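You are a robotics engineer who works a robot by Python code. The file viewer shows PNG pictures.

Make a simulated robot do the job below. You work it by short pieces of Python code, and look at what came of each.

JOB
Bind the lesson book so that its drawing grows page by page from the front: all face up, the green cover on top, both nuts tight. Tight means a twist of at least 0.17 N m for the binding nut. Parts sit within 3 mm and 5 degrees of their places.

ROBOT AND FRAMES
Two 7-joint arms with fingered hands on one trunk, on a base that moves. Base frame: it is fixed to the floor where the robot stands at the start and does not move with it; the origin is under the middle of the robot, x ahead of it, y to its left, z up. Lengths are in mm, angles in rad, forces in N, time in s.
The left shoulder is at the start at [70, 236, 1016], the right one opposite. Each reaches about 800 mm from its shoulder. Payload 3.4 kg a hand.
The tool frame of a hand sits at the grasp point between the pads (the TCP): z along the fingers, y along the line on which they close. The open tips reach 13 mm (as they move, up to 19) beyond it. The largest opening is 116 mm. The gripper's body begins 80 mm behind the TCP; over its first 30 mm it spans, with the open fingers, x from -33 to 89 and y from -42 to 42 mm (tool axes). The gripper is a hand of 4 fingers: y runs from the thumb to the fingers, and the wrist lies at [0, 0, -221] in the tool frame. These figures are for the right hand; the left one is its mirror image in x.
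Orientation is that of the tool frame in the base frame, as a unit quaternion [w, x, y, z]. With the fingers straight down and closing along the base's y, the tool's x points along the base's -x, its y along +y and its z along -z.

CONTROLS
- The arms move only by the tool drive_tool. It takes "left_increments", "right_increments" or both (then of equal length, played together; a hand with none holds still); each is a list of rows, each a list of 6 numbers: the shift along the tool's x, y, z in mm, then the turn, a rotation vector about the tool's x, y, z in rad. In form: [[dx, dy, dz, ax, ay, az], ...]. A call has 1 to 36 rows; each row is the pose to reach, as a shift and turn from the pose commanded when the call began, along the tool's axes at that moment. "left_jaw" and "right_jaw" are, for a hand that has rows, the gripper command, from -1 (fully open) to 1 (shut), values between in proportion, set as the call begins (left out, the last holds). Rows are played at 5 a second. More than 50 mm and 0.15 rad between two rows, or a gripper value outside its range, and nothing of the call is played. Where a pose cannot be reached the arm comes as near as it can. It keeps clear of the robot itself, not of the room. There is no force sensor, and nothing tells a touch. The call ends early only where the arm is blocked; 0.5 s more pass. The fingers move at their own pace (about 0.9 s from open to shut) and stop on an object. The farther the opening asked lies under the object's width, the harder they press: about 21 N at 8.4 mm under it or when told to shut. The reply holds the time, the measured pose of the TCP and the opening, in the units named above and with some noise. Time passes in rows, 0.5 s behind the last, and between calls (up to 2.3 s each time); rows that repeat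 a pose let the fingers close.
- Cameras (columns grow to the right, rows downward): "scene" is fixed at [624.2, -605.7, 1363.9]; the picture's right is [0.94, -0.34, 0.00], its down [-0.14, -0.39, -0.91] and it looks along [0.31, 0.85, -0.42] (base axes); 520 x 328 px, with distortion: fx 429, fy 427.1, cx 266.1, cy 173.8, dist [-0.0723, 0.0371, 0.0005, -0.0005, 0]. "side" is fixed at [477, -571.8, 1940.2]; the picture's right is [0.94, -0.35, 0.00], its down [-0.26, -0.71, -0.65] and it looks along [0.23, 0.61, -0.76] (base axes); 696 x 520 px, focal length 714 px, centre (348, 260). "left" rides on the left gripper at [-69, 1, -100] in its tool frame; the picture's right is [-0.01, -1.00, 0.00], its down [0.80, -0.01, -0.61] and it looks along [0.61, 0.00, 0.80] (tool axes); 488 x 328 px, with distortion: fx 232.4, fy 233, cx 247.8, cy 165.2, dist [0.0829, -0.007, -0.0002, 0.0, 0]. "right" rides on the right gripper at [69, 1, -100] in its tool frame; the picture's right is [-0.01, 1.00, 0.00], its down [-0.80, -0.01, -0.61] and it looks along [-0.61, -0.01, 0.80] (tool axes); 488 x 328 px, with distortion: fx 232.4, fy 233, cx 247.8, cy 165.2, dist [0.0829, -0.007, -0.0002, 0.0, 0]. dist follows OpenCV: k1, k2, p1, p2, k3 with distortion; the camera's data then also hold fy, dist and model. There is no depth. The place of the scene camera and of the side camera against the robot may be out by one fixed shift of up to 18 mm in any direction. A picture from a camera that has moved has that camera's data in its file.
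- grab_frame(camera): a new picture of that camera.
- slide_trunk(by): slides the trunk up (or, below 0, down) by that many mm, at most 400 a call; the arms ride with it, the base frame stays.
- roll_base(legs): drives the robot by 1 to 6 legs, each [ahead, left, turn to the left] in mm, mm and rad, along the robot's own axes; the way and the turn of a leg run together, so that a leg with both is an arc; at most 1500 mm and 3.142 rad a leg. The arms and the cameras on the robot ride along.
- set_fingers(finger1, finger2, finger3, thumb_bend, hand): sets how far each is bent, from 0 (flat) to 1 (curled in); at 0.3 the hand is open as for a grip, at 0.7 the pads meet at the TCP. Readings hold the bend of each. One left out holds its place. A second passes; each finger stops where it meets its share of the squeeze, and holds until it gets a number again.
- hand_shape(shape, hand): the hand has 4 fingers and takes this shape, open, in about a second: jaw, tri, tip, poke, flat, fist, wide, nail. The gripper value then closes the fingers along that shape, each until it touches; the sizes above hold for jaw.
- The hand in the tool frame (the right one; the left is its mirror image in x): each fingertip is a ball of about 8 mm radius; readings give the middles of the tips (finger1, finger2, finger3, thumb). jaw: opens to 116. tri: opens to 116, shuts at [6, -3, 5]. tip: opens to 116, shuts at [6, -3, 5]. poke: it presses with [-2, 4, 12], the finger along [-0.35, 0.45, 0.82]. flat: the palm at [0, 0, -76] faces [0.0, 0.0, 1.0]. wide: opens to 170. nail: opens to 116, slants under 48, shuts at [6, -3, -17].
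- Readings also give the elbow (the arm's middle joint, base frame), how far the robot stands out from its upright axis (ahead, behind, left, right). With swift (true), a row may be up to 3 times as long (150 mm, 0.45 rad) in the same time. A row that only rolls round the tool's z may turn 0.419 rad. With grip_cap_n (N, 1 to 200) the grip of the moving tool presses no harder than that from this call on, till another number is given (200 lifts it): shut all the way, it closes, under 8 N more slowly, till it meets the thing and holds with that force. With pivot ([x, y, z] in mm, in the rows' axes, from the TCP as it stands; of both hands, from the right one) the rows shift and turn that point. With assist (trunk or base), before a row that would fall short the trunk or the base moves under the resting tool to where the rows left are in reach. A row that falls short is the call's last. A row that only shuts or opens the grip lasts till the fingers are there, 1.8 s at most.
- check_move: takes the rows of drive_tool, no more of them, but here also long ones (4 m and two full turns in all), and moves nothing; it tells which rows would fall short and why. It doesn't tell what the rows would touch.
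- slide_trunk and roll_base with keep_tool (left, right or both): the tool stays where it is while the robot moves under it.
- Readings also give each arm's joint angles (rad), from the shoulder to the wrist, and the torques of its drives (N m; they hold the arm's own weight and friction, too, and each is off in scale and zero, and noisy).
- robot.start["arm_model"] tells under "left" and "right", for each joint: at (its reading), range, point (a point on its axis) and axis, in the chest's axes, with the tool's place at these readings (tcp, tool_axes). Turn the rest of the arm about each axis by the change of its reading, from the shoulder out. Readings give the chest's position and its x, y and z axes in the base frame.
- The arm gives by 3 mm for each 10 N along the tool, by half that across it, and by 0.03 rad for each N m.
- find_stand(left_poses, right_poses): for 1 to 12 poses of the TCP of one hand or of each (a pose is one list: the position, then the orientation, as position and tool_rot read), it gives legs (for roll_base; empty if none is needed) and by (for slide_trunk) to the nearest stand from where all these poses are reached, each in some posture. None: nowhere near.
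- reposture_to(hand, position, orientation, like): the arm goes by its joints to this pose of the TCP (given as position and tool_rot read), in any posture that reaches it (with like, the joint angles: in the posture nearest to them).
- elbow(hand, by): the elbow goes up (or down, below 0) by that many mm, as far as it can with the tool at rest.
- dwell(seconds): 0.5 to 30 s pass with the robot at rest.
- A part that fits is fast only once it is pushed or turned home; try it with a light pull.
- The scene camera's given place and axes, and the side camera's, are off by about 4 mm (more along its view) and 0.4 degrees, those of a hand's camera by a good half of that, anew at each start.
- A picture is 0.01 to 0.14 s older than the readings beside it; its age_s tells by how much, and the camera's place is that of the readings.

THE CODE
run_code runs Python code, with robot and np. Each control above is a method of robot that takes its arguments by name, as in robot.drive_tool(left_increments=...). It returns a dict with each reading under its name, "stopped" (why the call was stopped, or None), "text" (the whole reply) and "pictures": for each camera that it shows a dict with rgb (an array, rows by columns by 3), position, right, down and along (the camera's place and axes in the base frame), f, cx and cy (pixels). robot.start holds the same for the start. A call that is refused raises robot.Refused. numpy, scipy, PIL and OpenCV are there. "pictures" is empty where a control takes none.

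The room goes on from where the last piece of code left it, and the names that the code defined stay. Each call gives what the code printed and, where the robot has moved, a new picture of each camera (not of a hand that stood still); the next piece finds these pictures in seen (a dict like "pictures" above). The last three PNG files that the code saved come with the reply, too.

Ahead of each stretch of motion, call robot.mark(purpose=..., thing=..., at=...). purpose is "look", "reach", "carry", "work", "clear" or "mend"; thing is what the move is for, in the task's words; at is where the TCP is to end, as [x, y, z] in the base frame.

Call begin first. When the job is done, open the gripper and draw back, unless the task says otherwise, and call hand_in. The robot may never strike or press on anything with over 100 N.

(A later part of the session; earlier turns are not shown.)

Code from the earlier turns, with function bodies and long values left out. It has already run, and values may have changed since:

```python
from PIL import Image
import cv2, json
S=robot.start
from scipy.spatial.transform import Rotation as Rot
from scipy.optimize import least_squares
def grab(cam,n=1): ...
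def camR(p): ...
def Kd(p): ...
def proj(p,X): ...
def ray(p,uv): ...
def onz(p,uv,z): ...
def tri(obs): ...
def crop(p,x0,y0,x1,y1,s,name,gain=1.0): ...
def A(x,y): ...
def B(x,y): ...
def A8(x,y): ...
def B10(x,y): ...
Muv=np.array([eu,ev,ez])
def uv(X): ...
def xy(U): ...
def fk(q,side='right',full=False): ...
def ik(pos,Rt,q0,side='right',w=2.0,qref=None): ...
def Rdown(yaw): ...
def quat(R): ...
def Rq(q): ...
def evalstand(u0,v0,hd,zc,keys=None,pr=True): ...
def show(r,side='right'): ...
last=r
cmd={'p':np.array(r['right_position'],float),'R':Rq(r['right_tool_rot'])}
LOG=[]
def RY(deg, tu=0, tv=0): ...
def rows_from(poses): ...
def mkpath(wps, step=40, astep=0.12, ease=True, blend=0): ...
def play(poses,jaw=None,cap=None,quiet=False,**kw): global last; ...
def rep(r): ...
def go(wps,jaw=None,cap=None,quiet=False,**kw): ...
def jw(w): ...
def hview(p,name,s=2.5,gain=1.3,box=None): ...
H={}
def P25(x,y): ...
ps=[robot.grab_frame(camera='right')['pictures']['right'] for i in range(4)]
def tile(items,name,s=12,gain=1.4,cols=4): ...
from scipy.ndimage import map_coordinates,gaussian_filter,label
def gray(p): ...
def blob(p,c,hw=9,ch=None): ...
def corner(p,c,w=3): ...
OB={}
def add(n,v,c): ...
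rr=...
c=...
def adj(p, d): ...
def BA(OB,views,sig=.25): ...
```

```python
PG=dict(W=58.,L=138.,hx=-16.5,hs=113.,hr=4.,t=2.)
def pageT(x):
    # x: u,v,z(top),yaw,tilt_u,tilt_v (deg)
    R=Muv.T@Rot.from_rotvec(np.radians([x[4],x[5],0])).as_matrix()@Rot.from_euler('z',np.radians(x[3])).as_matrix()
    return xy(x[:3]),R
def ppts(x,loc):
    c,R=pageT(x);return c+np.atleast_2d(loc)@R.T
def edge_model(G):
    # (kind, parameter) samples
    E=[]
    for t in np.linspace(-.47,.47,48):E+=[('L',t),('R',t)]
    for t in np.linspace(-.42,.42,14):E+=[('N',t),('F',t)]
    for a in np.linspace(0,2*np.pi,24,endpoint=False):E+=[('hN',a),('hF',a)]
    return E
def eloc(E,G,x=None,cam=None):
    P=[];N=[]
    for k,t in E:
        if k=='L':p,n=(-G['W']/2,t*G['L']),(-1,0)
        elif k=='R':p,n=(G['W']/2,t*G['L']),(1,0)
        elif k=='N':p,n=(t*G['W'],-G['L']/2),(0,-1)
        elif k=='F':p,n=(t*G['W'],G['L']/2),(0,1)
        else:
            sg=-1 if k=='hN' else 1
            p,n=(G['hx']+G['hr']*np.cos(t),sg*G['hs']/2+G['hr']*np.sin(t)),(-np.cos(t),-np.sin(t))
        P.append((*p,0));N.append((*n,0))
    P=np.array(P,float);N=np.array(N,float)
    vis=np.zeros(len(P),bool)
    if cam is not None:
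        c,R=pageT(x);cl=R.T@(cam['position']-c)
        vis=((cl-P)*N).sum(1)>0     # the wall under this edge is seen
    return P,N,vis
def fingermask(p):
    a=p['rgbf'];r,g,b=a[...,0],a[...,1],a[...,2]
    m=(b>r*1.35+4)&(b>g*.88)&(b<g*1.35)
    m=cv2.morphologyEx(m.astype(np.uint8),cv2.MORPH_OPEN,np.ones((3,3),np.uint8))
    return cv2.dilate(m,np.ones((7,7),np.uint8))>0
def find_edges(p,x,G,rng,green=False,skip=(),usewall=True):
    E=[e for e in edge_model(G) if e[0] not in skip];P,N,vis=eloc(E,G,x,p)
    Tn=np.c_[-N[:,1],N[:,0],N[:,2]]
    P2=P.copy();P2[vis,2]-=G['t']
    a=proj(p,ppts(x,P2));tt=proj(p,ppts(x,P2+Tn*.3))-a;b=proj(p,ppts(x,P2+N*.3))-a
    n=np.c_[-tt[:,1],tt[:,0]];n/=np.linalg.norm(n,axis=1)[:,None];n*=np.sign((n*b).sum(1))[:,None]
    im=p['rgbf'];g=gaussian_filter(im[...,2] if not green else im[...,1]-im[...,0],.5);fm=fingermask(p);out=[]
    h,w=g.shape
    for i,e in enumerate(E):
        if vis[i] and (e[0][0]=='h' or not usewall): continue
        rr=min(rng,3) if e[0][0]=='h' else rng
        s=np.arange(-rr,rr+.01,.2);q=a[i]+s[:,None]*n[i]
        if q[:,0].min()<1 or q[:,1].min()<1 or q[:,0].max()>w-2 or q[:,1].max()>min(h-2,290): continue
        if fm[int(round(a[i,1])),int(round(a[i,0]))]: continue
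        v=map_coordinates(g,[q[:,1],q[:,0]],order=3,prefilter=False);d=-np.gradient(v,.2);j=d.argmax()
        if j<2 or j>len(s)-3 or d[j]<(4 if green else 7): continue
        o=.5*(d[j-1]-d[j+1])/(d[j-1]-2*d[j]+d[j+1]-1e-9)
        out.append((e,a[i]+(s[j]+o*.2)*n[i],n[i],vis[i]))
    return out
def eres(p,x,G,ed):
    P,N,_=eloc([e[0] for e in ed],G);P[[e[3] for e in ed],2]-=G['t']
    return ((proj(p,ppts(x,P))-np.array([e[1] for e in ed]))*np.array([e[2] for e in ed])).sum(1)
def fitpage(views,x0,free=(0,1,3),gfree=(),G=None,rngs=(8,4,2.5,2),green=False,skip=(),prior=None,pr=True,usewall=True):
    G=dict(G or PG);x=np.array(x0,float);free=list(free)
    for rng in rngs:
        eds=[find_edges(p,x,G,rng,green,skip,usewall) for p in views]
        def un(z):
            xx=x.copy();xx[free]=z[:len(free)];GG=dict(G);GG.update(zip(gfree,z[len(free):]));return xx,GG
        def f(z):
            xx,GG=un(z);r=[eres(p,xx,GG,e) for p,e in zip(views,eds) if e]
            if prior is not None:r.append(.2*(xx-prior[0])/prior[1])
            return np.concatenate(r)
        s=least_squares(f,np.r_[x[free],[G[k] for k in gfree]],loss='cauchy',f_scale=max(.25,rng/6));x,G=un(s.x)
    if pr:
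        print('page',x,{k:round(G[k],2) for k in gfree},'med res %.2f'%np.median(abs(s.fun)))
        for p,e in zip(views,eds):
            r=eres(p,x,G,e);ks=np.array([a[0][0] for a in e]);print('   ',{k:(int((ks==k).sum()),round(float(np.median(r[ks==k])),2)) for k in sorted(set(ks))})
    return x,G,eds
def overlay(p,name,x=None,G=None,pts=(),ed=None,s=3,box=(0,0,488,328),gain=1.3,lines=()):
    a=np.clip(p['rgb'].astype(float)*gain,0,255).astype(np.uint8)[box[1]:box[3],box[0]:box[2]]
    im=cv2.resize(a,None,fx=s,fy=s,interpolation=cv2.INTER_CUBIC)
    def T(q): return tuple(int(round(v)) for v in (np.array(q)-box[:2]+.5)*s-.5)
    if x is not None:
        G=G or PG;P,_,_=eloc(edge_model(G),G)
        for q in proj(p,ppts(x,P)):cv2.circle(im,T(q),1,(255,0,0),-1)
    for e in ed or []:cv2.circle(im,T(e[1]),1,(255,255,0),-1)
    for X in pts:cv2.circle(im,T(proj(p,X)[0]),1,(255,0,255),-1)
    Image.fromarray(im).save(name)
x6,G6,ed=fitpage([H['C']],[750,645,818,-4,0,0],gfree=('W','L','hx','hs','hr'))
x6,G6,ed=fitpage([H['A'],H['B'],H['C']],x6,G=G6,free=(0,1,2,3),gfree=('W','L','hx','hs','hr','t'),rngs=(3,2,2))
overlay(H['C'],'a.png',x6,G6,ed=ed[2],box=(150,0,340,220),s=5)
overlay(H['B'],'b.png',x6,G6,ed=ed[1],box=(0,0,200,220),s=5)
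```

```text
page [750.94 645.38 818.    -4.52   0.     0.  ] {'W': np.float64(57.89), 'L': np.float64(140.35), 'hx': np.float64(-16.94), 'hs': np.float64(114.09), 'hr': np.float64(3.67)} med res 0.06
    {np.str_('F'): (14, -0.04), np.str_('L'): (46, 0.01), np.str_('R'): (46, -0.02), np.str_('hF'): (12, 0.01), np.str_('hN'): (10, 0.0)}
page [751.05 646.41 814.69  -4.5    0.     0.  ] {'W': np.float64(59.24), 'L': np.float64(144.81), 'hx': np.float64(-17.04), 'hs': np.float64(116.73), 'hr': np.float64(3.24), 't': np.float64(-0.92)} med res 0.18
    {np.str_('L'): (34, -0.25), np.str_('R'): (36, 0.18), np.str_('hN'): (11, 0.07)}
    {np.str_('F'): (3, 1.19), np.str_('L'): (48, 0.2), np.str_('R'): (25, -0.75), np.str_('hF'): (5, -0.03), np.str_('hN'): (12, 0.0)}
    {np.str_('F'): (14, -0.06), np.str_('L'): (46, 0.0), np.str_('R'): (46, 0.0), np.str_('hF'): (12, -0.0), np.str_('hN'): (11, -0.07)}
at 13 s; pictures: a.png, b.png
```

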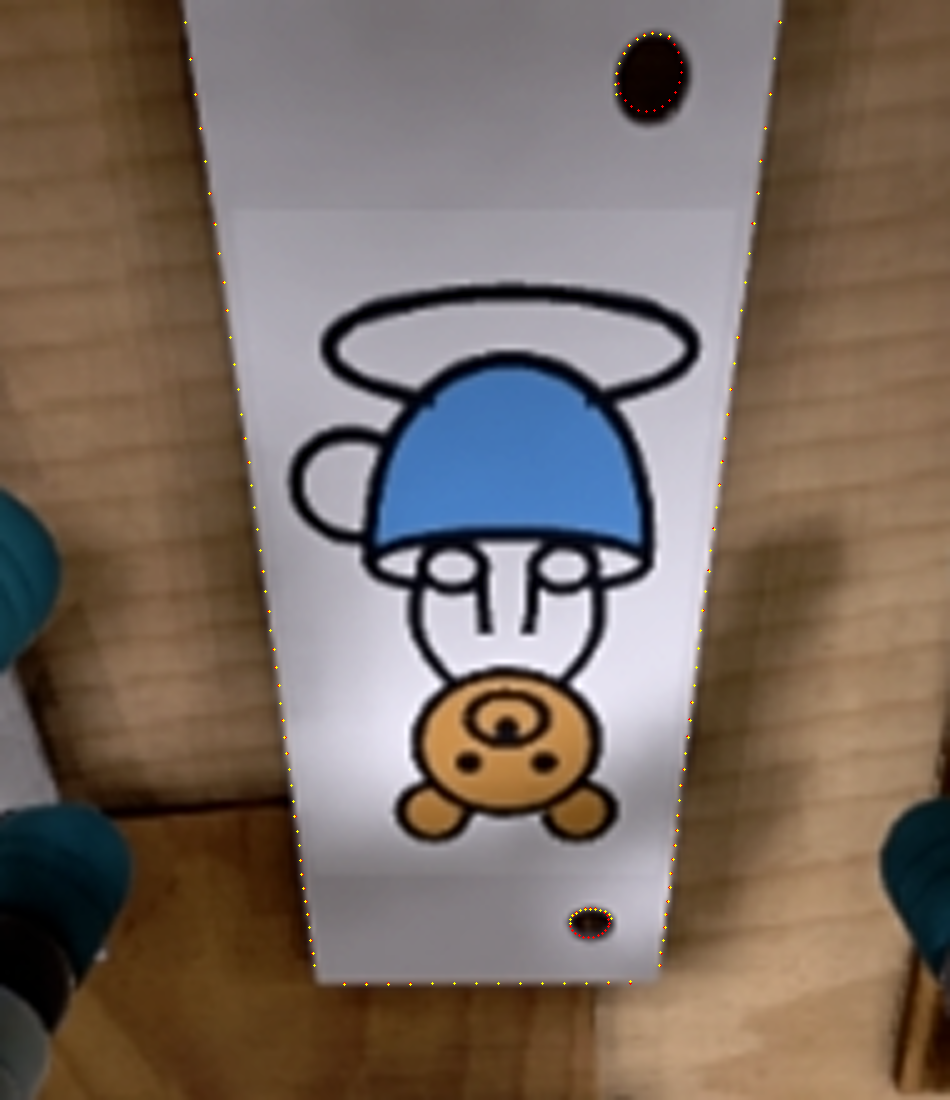

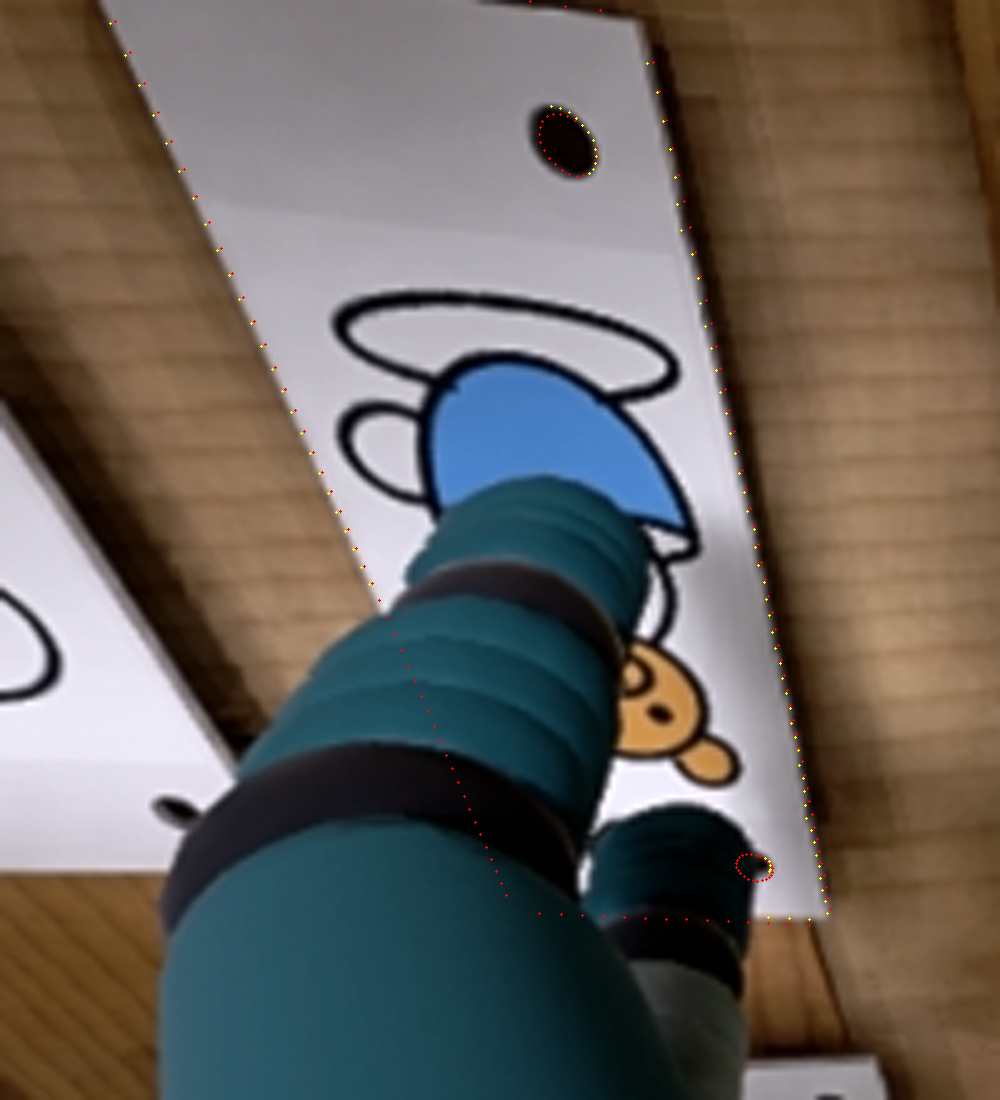

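```python
print(last['right_fingertips'],last['right_bend'])
import inspect
_fe=find_edges
def find_edges(p,x,G,rng,green=False,skip=(),usewall=True):
    E=[e for e in edge_model(G) if e[0] not in skip];P,N,vis=eloc(E,G,x,p)
    ish=np.array([e[0][0]=='h' for e in E]);vis=vis&~ish
    Tn=np.c_[-N[:,1],N[:,0],N[:,2]]
    P2=P.copy();P2[vis,2]-=G['t']
    a=proj(p,ppts(x,P2));tt=proj(p,ppts(x,P2+Tn*.3))-a;b=proj(p,ppts(x,P2+N*.3))-a
    n=np.c_[-tt[:,1],tt[:,0]];n/=np.linalg.norm(n,axis=1)[:,None];n*=np.sign((n*b).sum(1))[:,None]
    im=p['rgbf'];g=gaussian_filter(im[...,2] if not green else im[...,1]-im[...,0],.5);fm=fingermask(p);out=[]
    gh=g if not green else gaussian_filter(im[...,1],.5)
    h,w=g.shape
    for i,e in enumerate(E):
        if vis[i] and not usewall: continue
        rr=min(rng,3) if ish[i] else rng
        s=np.arange(-rr,rr+.01,.2);q=a[i]+s[:,None]*n[i]
        if q[:,0].min()<1 or q[:,1].min()<1 or q[:,0].max()>w-2 or q[:,1].max()>min(h-2,290): continue
        if fm[int(round(a[i,1])),int(round(a[i,0]))]: continue
        v=map_coordinates(gh if ish[i] else g,[q[:,1],q[:,0]],order=3,prefilter=False);d=-np.gradient(v,.2);j=d.argmax()
        if j<2 or j>len(s)-3 or d[j]<(4 if green else 7): continue
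        o=.5*(d[j-1]-d[j+1])/(d[j-1]-2*d[j]+d[j+1]-1e-9)
        out.append((e,a[i]+(s[j]+o*.2)*n[i],n[i],vis[i]))
    return out
PG=dict(W=58.,L=140.,hx=-17.,hs=114.,hr=3.7,t=2.)
x6,G6,ed=fitpage([H['C']],[751,645.4,818,-4.5,0,0],gfree=('W','L','hx','hs','hr'),rngs=(3,2,2))
x6b,_,ed=fitpage([H['C']],x6,free=(0,1,2,3,4,5),gfree=('hr',),rngs=(2,2))
for v in 'AB': fitpage([H[v]],x6,free=(0,1,2,3),gfree=('hr',),rngs=(3,2),usewall=False)
fitpage([H['A'],H['B'],H['C']],x6,free=(0,1,2,3),gfree=('W','L','hx','hs','hr'),rngs=(3,2,2),usewall=False);
```

```text
[[18.7, 51.0, 5.0], [-18.0, 51.2, 4.6], [-18.9, -51.8, 3.8], [18.9, -50.8, 6.0]] [0.4, 0.4, 0.4, 0.41]
page [750.93 645.23 818.    -4.51   0.     0.  ] {'W': np.float64(57.9), 'L': np.float64(140.65), 'hx': np.float64(-16.96), 'hs': np.float64(113.77), 'hr': np.float64(3.65)} med res 0.09
    {np.str_('F'): (14, -0.04), np.str_('L'): (46, -0.0), np.str_('R'): (46, -0.0), np.str_('hF'): (24, -0.22), np.str_('hN'): (24, 0.06)}
page [750.9  645.4  817.77  -4.52   0.17  -0.54] {'hr': np.float64(3.67)} med res 0.10
    {np.str_('F'): (14, -0.08), np.str_('L'): (46, -0.02), np.str_('R'): (46, 0.01), np.str_('hF'): (24, -0.25), np.str_('hN'): (24, 0.09)}
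page [750.6  644.93 815.7   -4.47   0.     0.  ] {'hr': np.float64(3.54)} med res 0.06
    {np.str_('F'): (1, -0.33), np.str_('R'): (37, 0.01), np.str_('hN'): (24, -0.0)}
page [750.37 644.5  817.04  -4.54   0.     0.  ] {'hr': np.float64(3.66)} med res 0.09
    {np.str_('F'): (3, -0.49), np.str_('R'): (26, 0.05), np.str_('hF'): (6, -0.18), np.str_('hN'): (24, 0.02)}
page [751.01 646.14 815.52  -4.45   0.     0.  ] {'W': np.float64(58.91), 'L': np.float64(143.66), 'hx': np.float64(-17.14), 'hs': np.float64(116.31), 'hr': np.float64(3.53)} med res 0.15
    {np.str_('F'): (1, 1.62), np.str_('R'): (36, 0.69), np.str_('hN'): (24, 0.06)}
    {np.str_('F'): (4, 1.11), np.str_('R'): (25, -0.14), np.str_('hF'): (8, -0.66), np.str_('hN'): (24, 0.21)}
    {np.str_('F'): (14, -0.08), np.str_('L'): (46, 0.0), np.str_('R'): (46, -0.01), np.str_('hF'): (24, -0.03), np.str_('hN'): (21, 0.05)}
at 13 s; pictures: none, as the robot has not moved
```

```python
OFF=-7.0
def grip_pose(x,z):
    c,R=pageT(x);p=uv(c+R[:,1]*OFF);p[2]=z;return p,RY(x[3])
g=grip_pose(x6,821.5)
r=go([g],jaw=jw(74),step=16)
H['D']=grab('right',8)
xd,Gd,ed=fitpage([H['D']],x6,free=(0,1,2,3),gfree=('hr',),rngs=(5,3,2))
fitpage([H['C'],H['D']],xd,free=(0,1,2,3),gfree=('W','L','hx','hs','hr'),rngs=(3,2,2))
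overlay(H['D'],'a.png',xd,Gd,s=2.5);print(r['right_fingertips'])
```

```text
t 14.3 stop None ["right joints allow a turn about the tool's z of: [3.665, -2.269]"] | uvz [750.54 637.85 822.1 ] err [ 0.15 -0.4   0.6 ] rerr [-0.1   0.06 -0.  ] w 73.4 elbow [ 927.  412. 1156.]
    q [1.295, 1.576, -1.758, 2.288, 1.255, -1.227, -0.717] tau [3.19, 3.39, 3.54, 1.73, 0.17, 0.34, 0.26] chest z 1168.0
page [749.83 645.3  816.97  -4.58   0.     0.  ] {'hr': np.float64(3.67)} med res 0.11
    {np.str_('F'): (14, 0.0), np.str_('L'): (46, 0.0), np.str_('N'): (13, 0.02), np.str_('R'): (48, 0.0), np.str_('hF'): (24, -0.19), np.str_('hN'): (24, 0.09)}
page [750.04 647.61 813.8   -4.63   0.     0.  ] {'W': np.float64(59.72), 'L': np.float64(144.23), 'hx': np.float64(-17.48), 'hs': np.float64(117.63), 'hr': np.float64(3.76)} med res 0.18
    {np.str_('F'): (14, -0.12), np.str_('L'): (24, 1.41), np.str_('R'): (32, -1.37), np.str_('hF'): (24, -0.36), np.str_('hN'): (9, -0.32)}
    {np.str_('F'): (14, 0.02), np.str_('L'): (46, -0.06), np.str_('N'): (13, -0.0), np.str_('R'): (48, 0.08), np.str_('hF'): (24, -0.12), np.str_('hN'): (24, 0.08)}
[[19.1, 45.4, 4.6], [-18.3, 45.3, 5.4], [-19.1, -44.4, 4.4], [19.7, -45.1, 4.7]]
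at 14 s; pictures: scene, right, side, a.png
```

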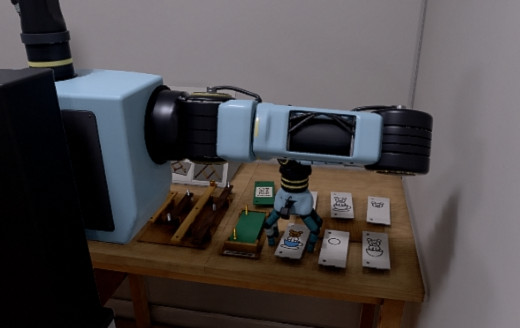

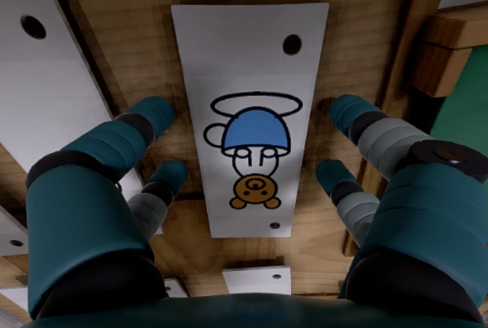

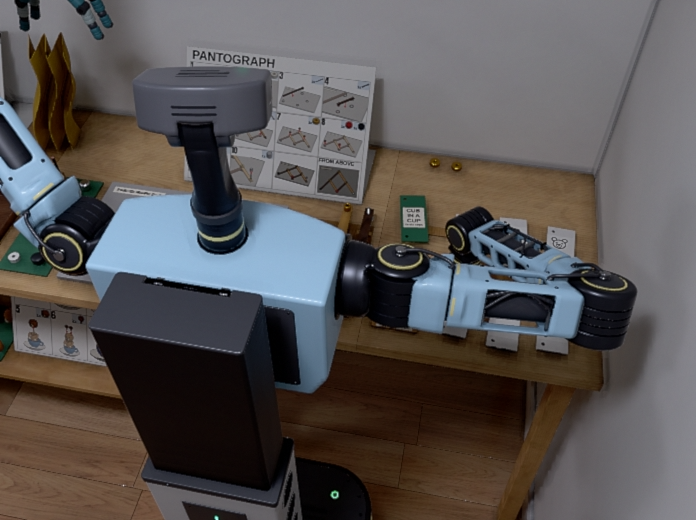

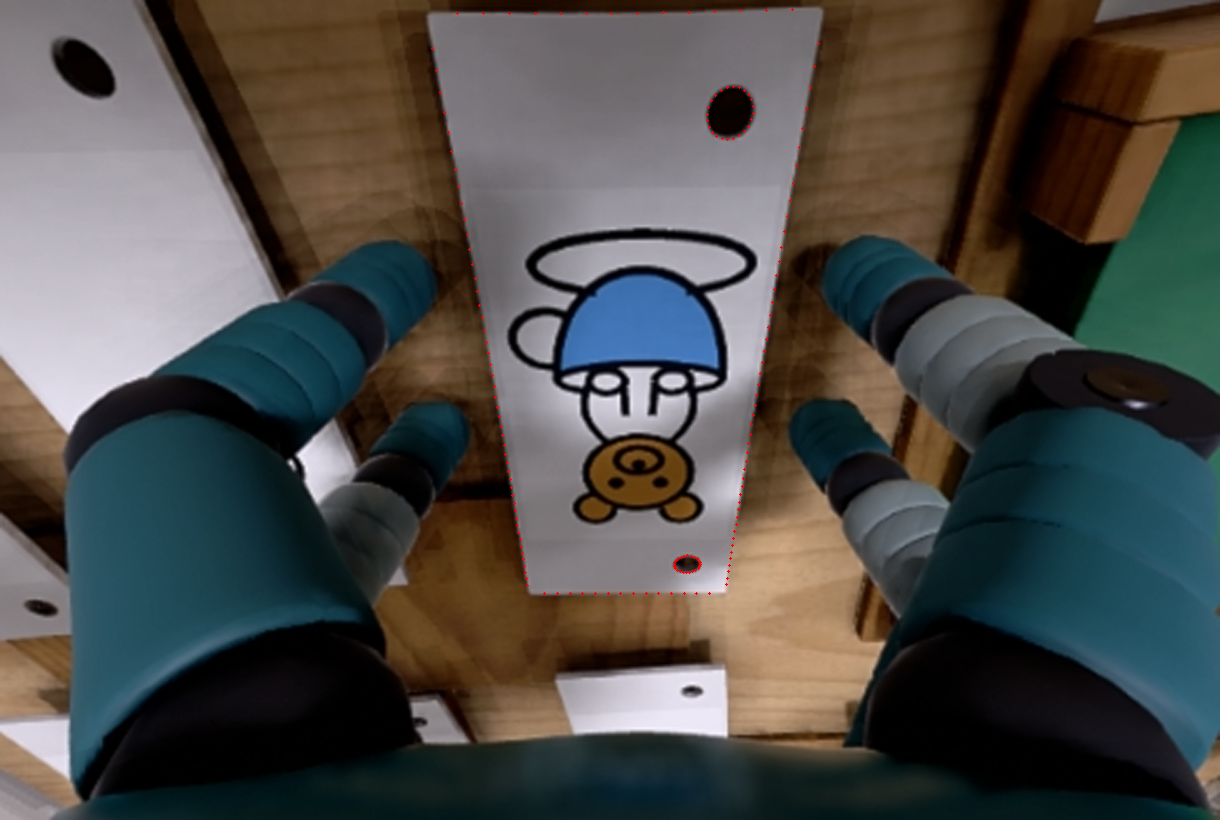

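```python
def tool(r=None):
    r=r or last; return np.array(r['right_position'],float),Rq(r['right_tool_rot'])
p=uv(cmd['p'])+np.array([.7,0,-1.]);R=cmd['R']
r=play([(xy(p),R)]*3,jaw=1,cap=9)
print(r['right_fingertips'],r['right_bend'])
H['E']=grab('right',8)
xe,Gd,ed=fitpage([H['E']],xd,free=(0,1,2,3,4,5),rngs=(5,3,2))
overlay(H['E'],'a.png',xe,Gd,s=2.5)
```

```text
t 15.6 stop None ["right joints allow a turn about the tool's z of: [3.665, -2.269]"] | uvz [751.48 638.79 821.  ] err [0.4  0.54 0.5 ] rerr [-0.1   0.06 -0.  ] w 53.6 elbow [ 927.  412. 1156.]
    q [1.293, 1.574, -1.759, 2.285, 1.253, -1.223, -0.719] tau [4.46, 3.35, 4.08, 1.49, 0.29, 0.29, 0.18] chest z 1168.0
[[19.2, 36.9, 3.4], [-18.8, 36.1, 5.3], [-19.2, -35.0, 4.9], [18.5, -33.9, 5.1]] [0.5, 0.5, 0.52, 0.52]
page [748.06 644.99 818.77  -5.54  -0.17   0.2 ] {} med res 0.11
    {np.str_('F'): (14, -0.04), np.str_('L'): (41, -0.0), np.str_('R'): (44, 0.04), np.str_('hF'): (24, -0.11), np.str_('hN'): (24, -0.0)}
at 16 s; pictures: scene, right, side, a.png
```

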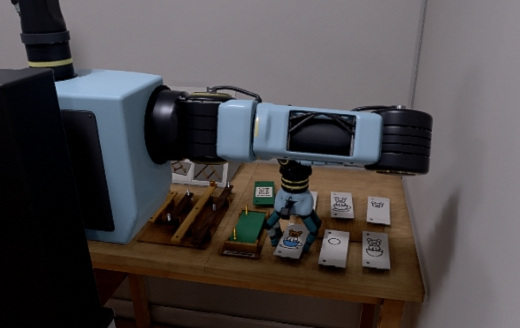

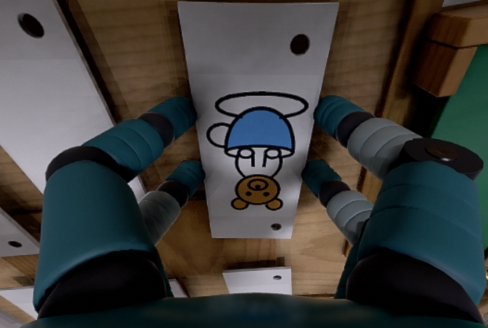

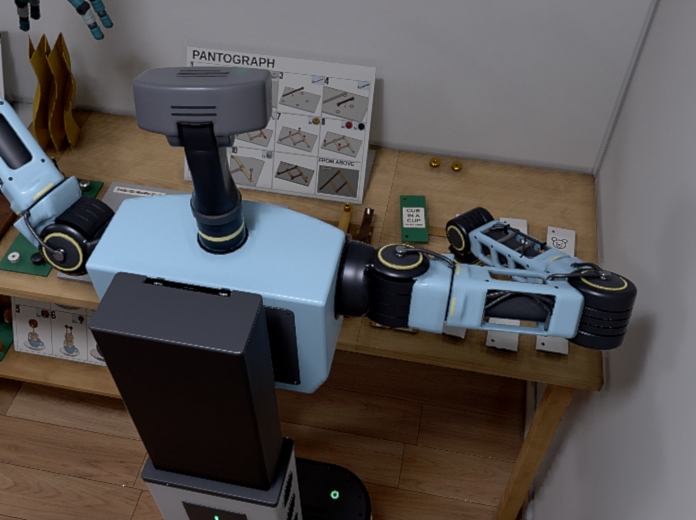

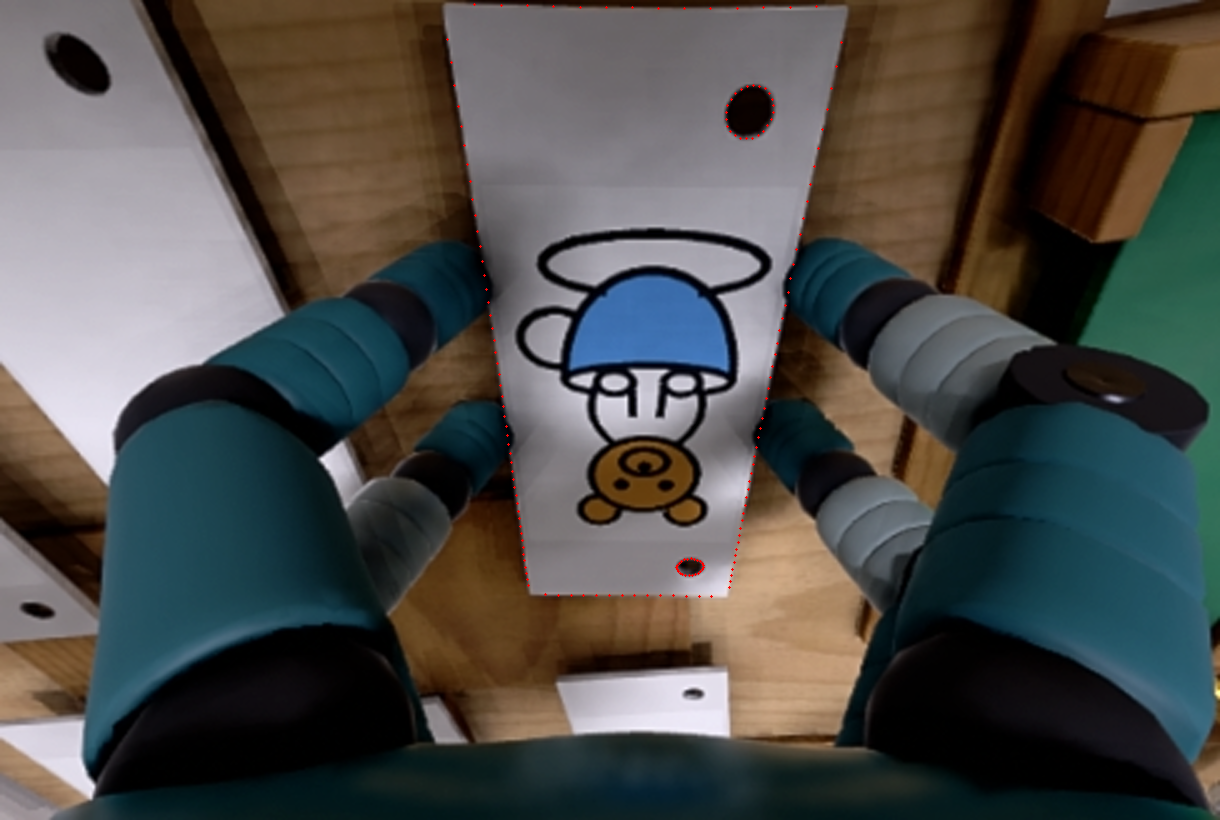

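```python
def inhand(x,r=None):
    p,R=tool(r);c,Rp=pageT(x);return R.T@(c-p),R.T@Rp
def page_now(ih,r=None):
    p,R=tool(r);c=uv(p+R@ih[0]);M=Muv@R@ih[1]
    yaw=np.arctan2(M[1,0]-M[0,1],M[0,0]+M[1,1]);t=Rot.from_matrix(M@Rot.from_euler('z',-yaw).as_matrix()).as_rotvec()
    return np.r_[c,np.degrees(yaw),np.degrees(t[:2])]
def tool_for(ih,x,level=False):
    c,Rp=pageT(list(x[:4])+[0,0]);R=Rp@ih[1].T
    if not level:
        M=Muv@R@(Muv@RY(0)).T;R=RY(np.degrees(np.arctan2(M[1,0]-M[0,1],M[0,0]+M[1,1])))
    return uv(c-R@ih[0]),R
def seat(pN,pF,z,du=0):
    d=np.array(pF[:2])-np.array(pN[:2]);a=np.arctan2(-d[0],d[1]);m=(np.array(pF[:2])+np.array(pN[:2]))/2+(17+du)*np.array([np.cos(a),np.sin(a)])
    return np.r_[m,z,np.degrees(a),0,0]
ih=inhand(xe);print(ih)
pN=np.array([619.2,610.1,853.5]);pF=np.array([617.7,723.6,853.5])
hp=tool_for(ih,seat(pN,pF,864,du=22));print(hp[0])
robot.mark(purpose='carry',thing='the coloured page onto the posts',at=[float(a) for a in xy(tool_for(ih,seat(pN,pF,830))[0])])
p=uv(cmd['p'])
r=go([(p+[0,0,30],cmd['R']),((p[0]-30,p[1]+8,hp[0][2]+3),RY(-2)),hp],step=28,blend=14)
H['F']=grab('right',8)
xf,Gd,ed=fitpage([H['F']],page_now(ih),free=(0,1,2,3,4,5),rngs=(5,3,2));ih2=inhand(xf);print(ih2[0],r['right_fingertips'])
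overlay(H['F'],'a.png',xf,Gd,s=2.5,pts=[xy(pN),xy(pF)])
tile([(H['F'],proj(H['F'],xy(q))[0],20) for q in (pN,pF)],'b.png',s=14)
print(proj(H['F'],xy([pN,pF])))
```

```text
(array([-5.92,  3.9 ,  2.22]), array([[ 0.02, -1.  , -0.  ],
       [-1.  , -0.02, -0.  ],
       [ 0.  ,  0.  , -1.  ]]))
[661.53 661.57 866.22]
t 17.6 stop None ["right joints allow a turn about the tool's z of: [3.491, -2.443]"] | uvz [661.21 659.27 866.5 ] err [-0.32 -2.3   0.28] rerr [ 0.11  0.2  -0.3 ] w 52.4 elbow [ 908.  491. 1150.]
    q [1.408, 1.292, -1.721, 2.339, 1.321, -1.382, -0.518] tau [5.55, 2.26, 4.26, 1.44, 0.25, 0.26, 0.23] chest z 1172.3
page [656.33 665.83 862.53   0.56   0.29  -0.19] {} med res 0.10
    {np.str_('F'): (14, -0.06), np.str_('L'): (37, 0.0), np.str_('R'): (42, 0.04), np.str_('hF'): (24, 0.03), np.str_('hN'): (24, 0.01)}
[-6.68  4.7   4.  ] [[19.3, 36.0, 4.8], [-18.8, 36.1, 5.3], [-19.2, -34.1, 4.5], [18.5, -33.1, 3.6]]
tile origin 324 24 scale 14.0
tile origin 283 198 scale 14.0
[[344.29  44.  ]
 [303.11 217.76]]
at 18 s; pictures: scene, right, side, a.png, b.png
```

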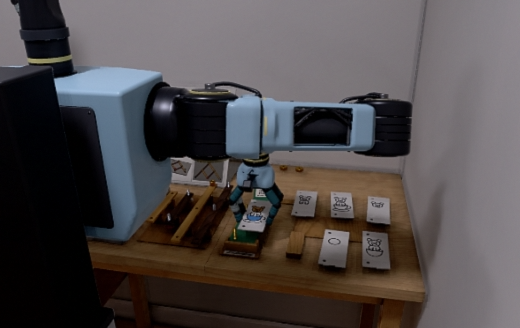

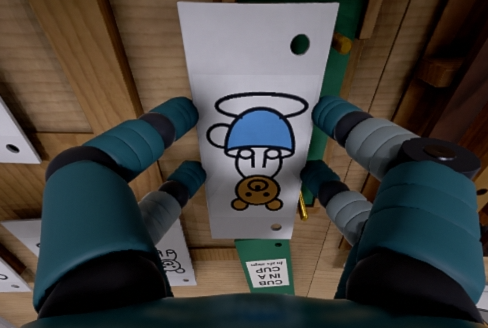

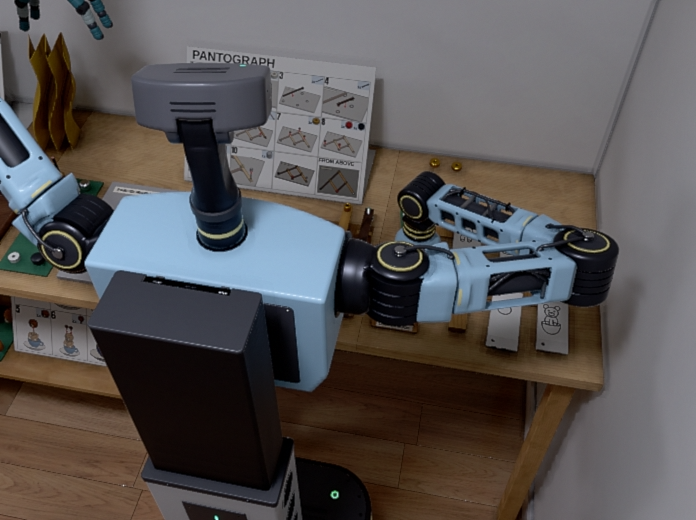

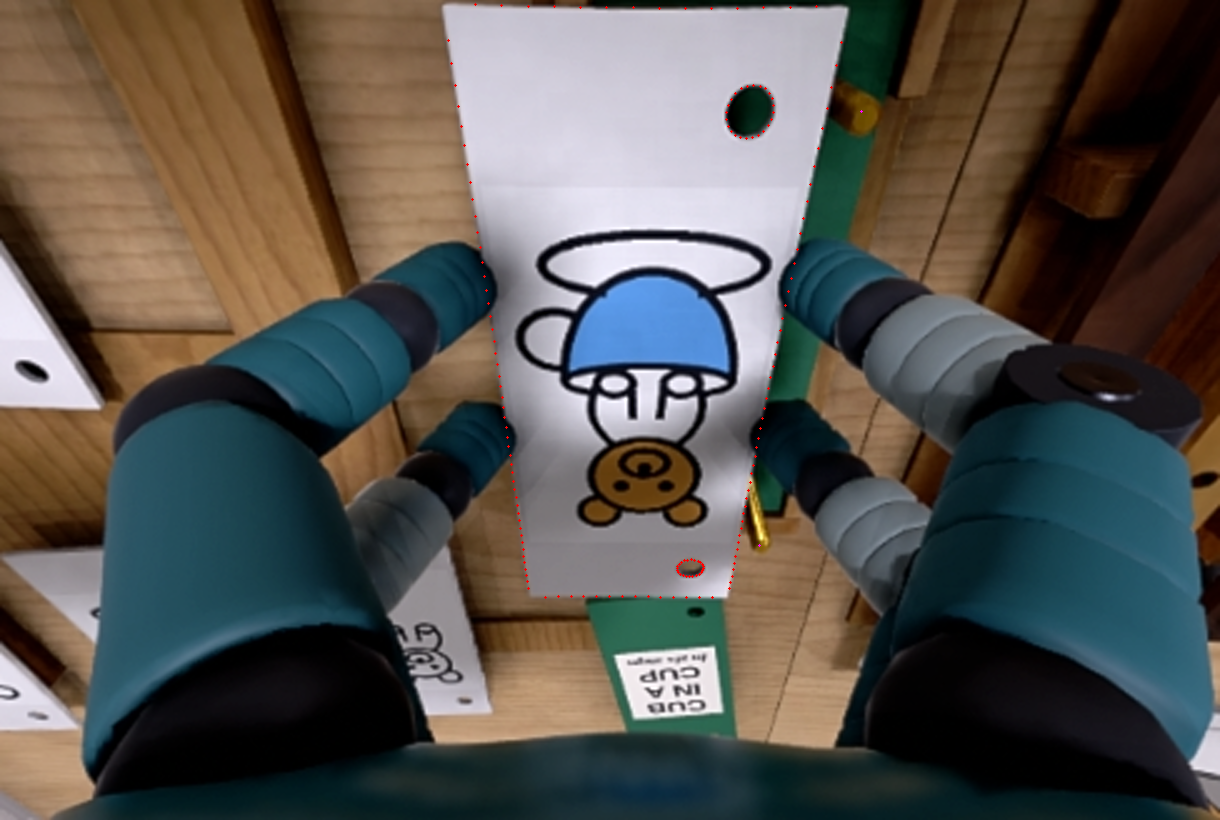

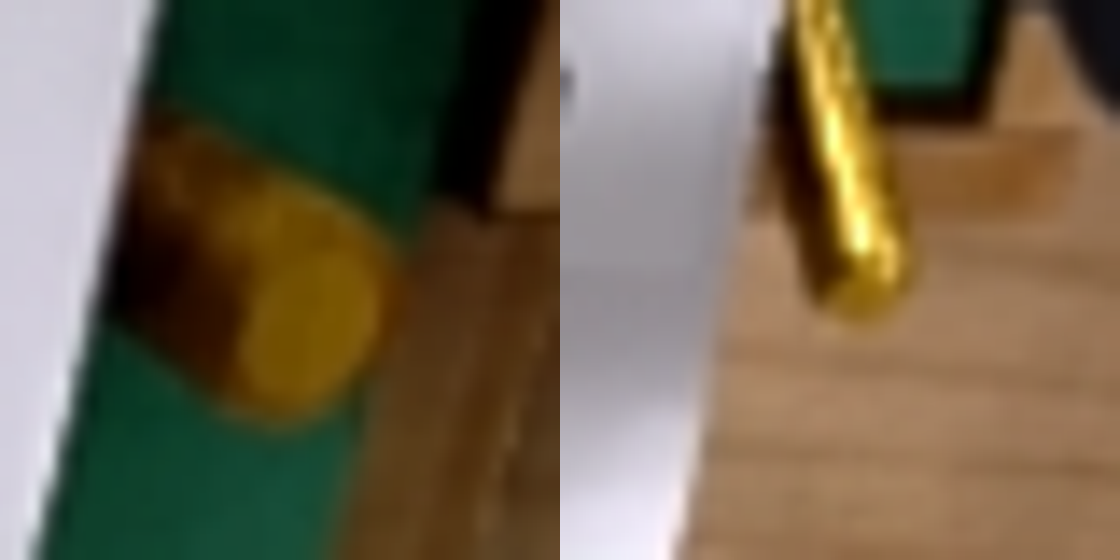

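```python
def cam_in_tool(p,r):
    t,R=tool(r);return R.T@(p['position']-t),R.T@camR(p).T
for nm,p in [('drive',r['pictures']['right']),('grab',H['F'])]:
    c,Rc=cam_in_tool(p,r);print(nm,uv(p['position']),c,np.degrees(Rot.from_matrix(Rc).as_rotvec()),p['age_s'])
for v,i in zip('ABCDEF',range(6)):
    c,Rc=cam_in_tool(H[v],LOG[i][2]);print(v,c,np.degrees(Rot.from_matrix(Rc).as_rotvec()),' cam-cmd',LOG[i][1].T@(H[v]['position']-LOG[i][0]))
c,Rc=cam_in_tool(S['pictures']['right'],S);print(c,np.degrees(Rot.from_matrix(Rc).as_rotvec()))
rr=robot.grab_frame(camera='right');print(rr.keys())
for v,x in (('E',xe),('F',xf)):
    c,Rp=pageT(x);print(v,camR(H[v])@(c-H[v]['position']))
tile([(H['E'],(195,114),20),(H['F'],(195,114),20),(H['E'],(316,114),20),(H['F'],(316,114),20),(H['E'],(202,174),20),(H['F'],(202,174),20),(H['E'],(304,174),20),(H['F'],(304,174),20)],'a.png',s=8,gain=1.8)
```

```text
Traceback (most recent call last):
  File "code20", line 4, in <module>
    for nm,p in [('drive',r['pictures']['right']),('grab',H['F'])]:
                          ~~~~~~~~~~~~~^^^^^^^^^
KeyError: 'right'
at 18 s; pictures: none, as the robot has not moved
```

```python
for nm,p in [('seen',seen.get('right')),('grab',H['F'])]:
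    if p is None: continue
    c,Rc=cam_in_tool(p,r);print(nm,uv(p['position']),c,np.degrees(Rot.from_matrix(Rc).as_rotvec()),p['age_s'])
for v,i in zip('ABCDEF',range(6)):
    c,Rc=cam_in_tool(H[v],LOG[i][2]);print(v,c,np.degrees(Rot.from_matrix(Rc).as_rotvec()),' cam-cmd',LOG[i][1].T@(H[v]['position']-LOG[i][0]))
c,Rc=cam_in_tool(S['pictures']['right'],S);print(c,np.degrees(Rot.from_matrix(Rc).as_rotvec()))
rr=robot.grab_frame(camera='right');print(rr.keys())
for v,x in (('E',xe),('F',xf)):
    c,Rp=pageT(x);print(v,camR(H[v])@(c-H[v]['position']))
tile([(H['E'],(195,114),20),(H['F'],(195,114),20),(H['E'],(316,114),20),(H['F'],(316,114),20),(H['E'],(202,174),20),(H['F'],(202,174),20),(H['E'],(304,174),20),(H['F'],(304,174),20)],'a.png',s=8,gain=1.8)
```

```text
seen [660.95 589.3  966.1 ] [ 69.74   2.43 -99.73] [-29.16 -29.53  86.84] 0.041
grab [660.95 589.3  966.1 ] [ 69.74   2.43 -99.73] [-29.16 -29.53  86.84] 0.041
A [  69.33    1.04 -100.36] [-29.13 -29.35  87.05]  cam-cmd [  67.81    3.38 -101.1 ]
B [  69.76    0.98 -100.93] [-29.23 -29.24  87.05]  cam-cmd [  68.99   -0.2  -102.8 ]
C [  69.56    1.02 -101.74] [-29.22 -29.37  87.08]  cam-cmd [  70.06    0.56 -101.2 ]
D [  69.67    1.03 -100.37] [-29.12 -29.55  87.04]  cam-cmd [  69.88    0.76 -101.1 ]
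E [  70.43    1.71 -101.77] [-29.18 -29.48  86.98]  cam-cmd [  69.68    1.27 -102.4 ]
F [ 69.74   2.43 -99.73] [-29.16 -29.53  86.84]  cam-cmd [ 72.22   2.83 -99.88]
[  70.6    1.1 -101.8] [-29.2  -29.3   87.01]
dict_keys(['stopped', 'text', 'taken', 'pictures'])
E [  2.93  -2.57 128.98]
F [  3.    -2.43 128.81]
tile origin 175 94 scale 8.0
tile origin 175 94 scale 8.0
tile origin 296 94 scale 8.0
tile origin 296 94 scale 8.0
tile origin 182 154 scale 8.0
tile origin 182 154 scale 8.0
tile origin 284 154 scale 8.0
tile origin 284 154 scale 8.0
at 18 s; pictures: a.png
```

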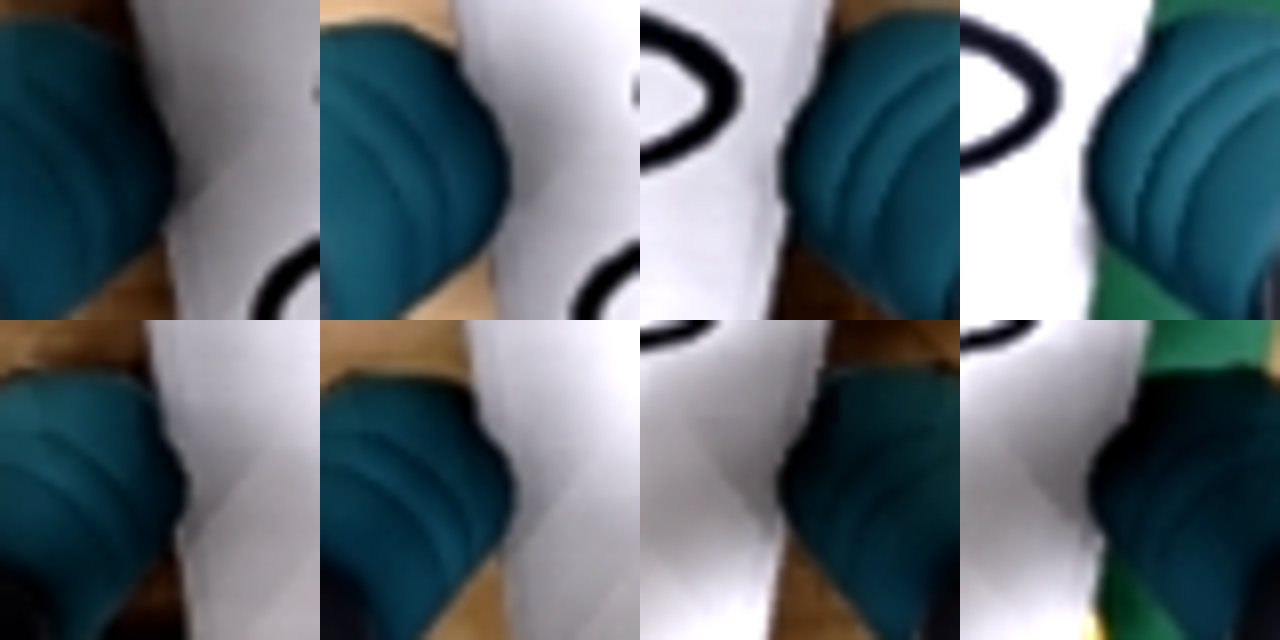

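```python
MT=np.array([69.9,1.3,-101.0]);MR=Rot.from_rotvec(np.radians([-29.18,-29.40,87.03])).as_matrix()
def inhand(x,p):
    c,Rp=pageT(x);Rc=camR(p);return MT+MR@(Rc@(c-p['position'])),MR@Rc@Rp
def camtool(p):
    R=camR(p).T@MR.T;return p['position']-R@MT,R
add('postN_top','F',(345.6,46.5));add('postF_top','F',(304.1,218.7))
def fitposts(views):
    def un(z):
        a=np.radians(z[3]);d=57*np.array([-np.sin(a),np.cos(a),0]);return z[:3]-d,z[:3]+d
    def f(z):
        N,F=un(z);r=[]
        for i,v in enumerate(views):
            d=z[4+6*i:10+6*i];c=adj(H[v],d)
            r+=[(proj(c,xy(N))[0]-OB['postN_top'][v])/.3,(proj(c,xy(F))[0]-OB['postF_top'][v])/.35,d[:3]/.5,d[3:]/.002]
        return np.concatenate(r)
    s=least_squares(f,np.r_[618.5,667,853.5,.7,np.zeros(6*len(views))],x_scale='jac');print(views,s.x[:4],s.cost,*un(s.x));return un(s.x)
for vs in ('A','B','F'):fitposts(vs)
pN,pF=fitposts('ABF')
ih=inhand(xf,H['F']);print(ih[0])
```

```text
A [618.21 667.3  852.27   0.68] 1.866557238407898e-24 [618.89 610.31 852.27] [617.54 724.3  852.27]
B [617.8  667.05 853.     0.85] 9.842122016776473e-25 [618.65 610.06 853.  ] [616.96 724.05 853.  ]
F [617.44 668.11 853.09   0.78] 4.1338881581763834e-23 [618.22 611.12 853.09] [616.66 725.11 853.09]
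ABF [617.74 667.52 852.87   0.78] 1.5685585171798206 [618.52 610.53 852.87] [616.97 724.52 852.87]
[-6.37  3.66  2.84]
at 18 s; pictures: none, as the robot has not moved
```

```python
def page_at(ih,p):
    t,R=camtool(p);c=uv(t+R@ih[0]);M=Muv@R@ih[1]
    yaw=np.arctan2(M[1,0]-M[0,1],M[0,0]+M[1,1]);tt=Rot.from_matrix(M@Rot.from_euler('z',-yaw).as_matrix()).as_rotvec()
    return np.r_[c,np.degrees(yaw),np.degrees(tt[:2])]
HOL=np.array([[-17,-57,0],[-17,57,0.]])
def holecheck(ih,nm,green=False,G=None):
    p=grab('right',8);H[nm]=p
    x,G,ed=fitpage([p],page_at(ih,p),free=(0,1,2,3,4,5),rngs=(4,2.5,2),green=green,G=G,pr=False)
    h=uv(ppts(x,HOL));ih=inhand(x,p);t=page_now(ih)
    print('page',x,'inhand',ih[0],'\n hole-post by cam pose',(h-[pN,pF]).round(2).tolist(),'\n by tcp',(uv(ppts(t,HOL))-[pN,pF]).round(2).tolist())
    ims=[]
    for k in range(2):
        c=proj(p,xy(h[k]))[0];hw=(16,10)[k];s=(18,28.8)[k];x0,y0=int(round(c[0]))-hw,int(round(c[1]))-hw
        a=np.clip(p['rgbf']*1.5,0,255).astype(np.uint8)[y0:y0+2*hw,x0:x0+2*hw];im=cv2.resize(a,(576,576),interpolation=cv2.INTER_CUBIC)
        # where the post's flat tip (r 2) would show if it stood right under the hole
        ring=np.array([[h[k][0]+2*np.cos(t),h[k][1]+2*np.sin(t),pN[2]] for t in np.linspace(0,6.28,16,endpoint=False)]+[[h[k][0],h[k][1],pN[2]]])
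        for q in proj(p,xy(ring)):cv2.circle(im,tuple(int(round(v)) for v in (q-[x0,y0]+.5)*s-.5),2,(255,0,255),-1)
        d=proj(p,xy(ring[-1]+[[0,0,0],[1,0,0],[0,1,0]]))*s;print(' px per mm u',d[1]-d[0],'v',d[2]-d[0])
        ims.append(im)
    Image.fromarray(np.hstack(ims)).save('b.png')
    return x,ih
r=go([tool_for(ih,seat(pN,pF,858))],step=12)
x,ih=holecheck(ih,'G')
```

```text
t 18.6 stop None ["right joints allow a turn about the tool's z of: [3.491, -2.443]"] | uvz [637.08 658.45 862.6 ] err [-1.52 -3.05  1.76] rerr [ 0.26  0.25 -0.35] w 52.4 elbow [ 899.  514. 1145.]
    q [1.393, 1.203, -1.717, 2.328, 1.302, -1.386, -0.436] tau [6.05, 1.56, 4.36, 1.28, 0.2, 0.28, 0.27] chest z 1172.4
page [633.4  666.29 858.58   0.55   0.17  -0.26] inhand [-6.38  3.62  2.78] 
 hole-post by cam pose [[-1.57, -1.4, 5.46], [-1.12, -1.4, 5.8]] 
 by tcp [[-1.79, -2.91, 6.66], [-1.12, -2.9, 7.29]]
 px per mm u [-43.58  -0.22] v [-7.07 49.96]
 px per mm u [-40.06  -0.61] v [-3.44 26.24]
at 19 s; pictures: scene, right, side, b.png
```

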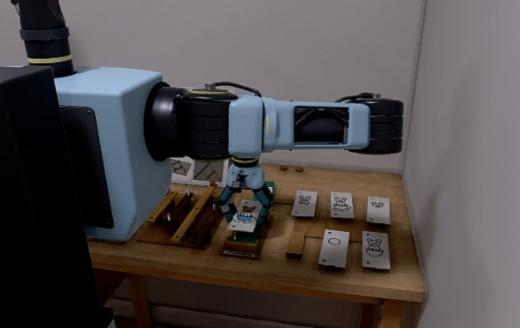

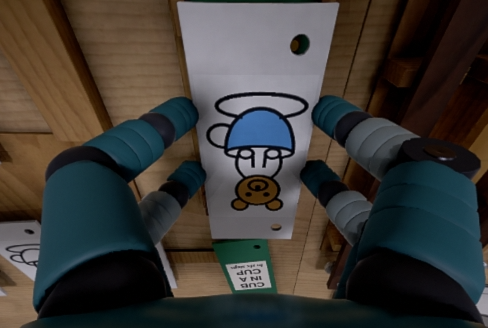

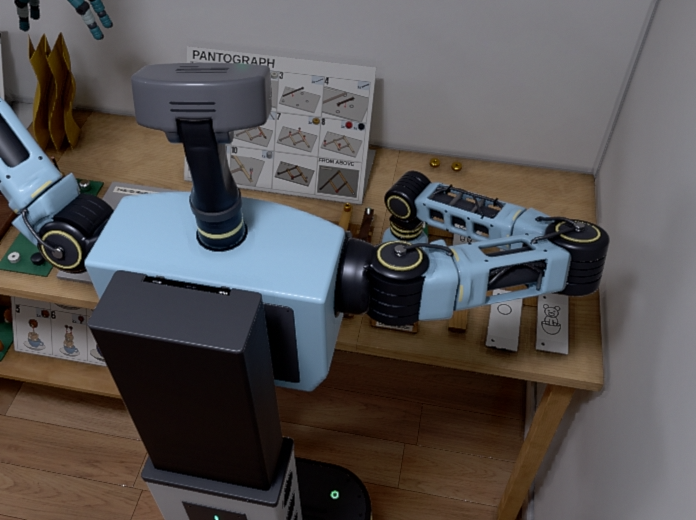

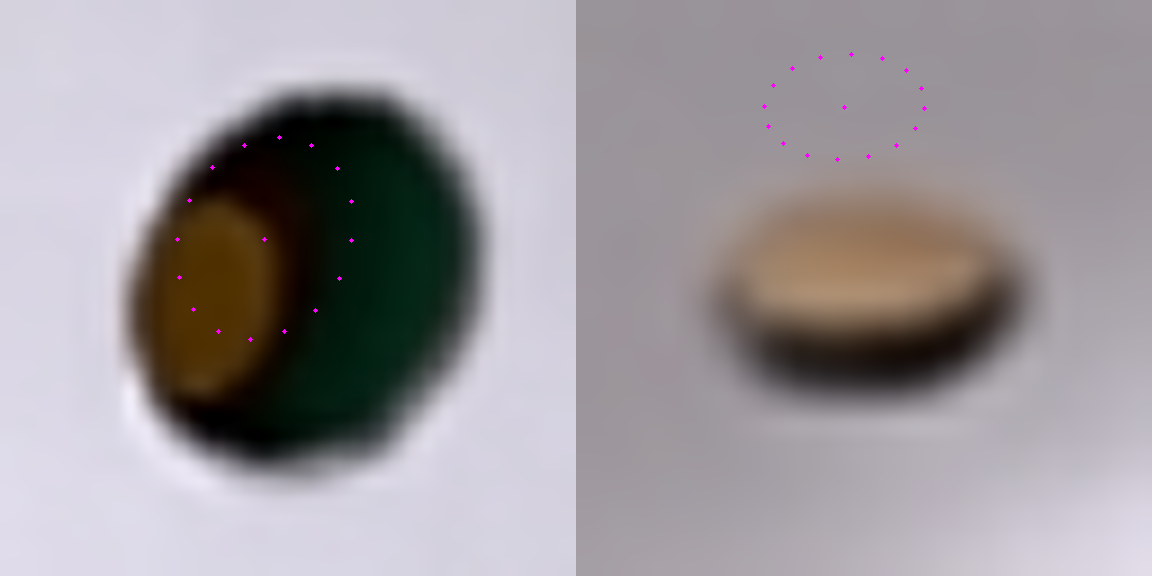

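```python
def nudge(du,dv,dz,dyaw=0,base=None):
    p,R=base or (cmd['p'],cmd['R'])
    return p+xy([du,dv,dz]),Rot.from_euler('z',np.radians(dyaw)).as_matrix()@R
r=play([nudge(1.3,1.25,-1.5,.23),nudge(1.3,1.25,-4,.23)])
x,ih=holecheck(ih,'H')
```

```text
t 19.4 stop None ["right joints allow a turn about the tool's z of: [3.491, -2.443]"] | uvz [639.77 663.2  856.9 ] err [-0.13  0.45  0.06] rerr [ 0.01  0.26 -0.07] w 52.4 elbow [ 903.  508. 1146.]
    q [1.386, 1.204, -1.721, 2.313, 1.297, -1.375, -0.461] tau [5.92, 2.29, 3.44, 0.93, 0.08, 0.15, 0.1] chest z 1172.4
page [636.39 669.07 855.72   0.98   0.21  -0.08] inhand [-6.36  3.7   2.62] 
 hole-post by cam pose [[1.85, 1.26, 2.62], [1.44, 1.25, 3.04]] 
 by tcp [[1.27, 1.62, 1.39], [0.92, 1.62, 1.49]]
 px per mm u [-44.61  -0.58] v [-7.76 50.98]
 px per mm u [-40.62  -0.77] v [-3.85 26.27]
at 19 s; pictures: scene, right, side, b.png
```

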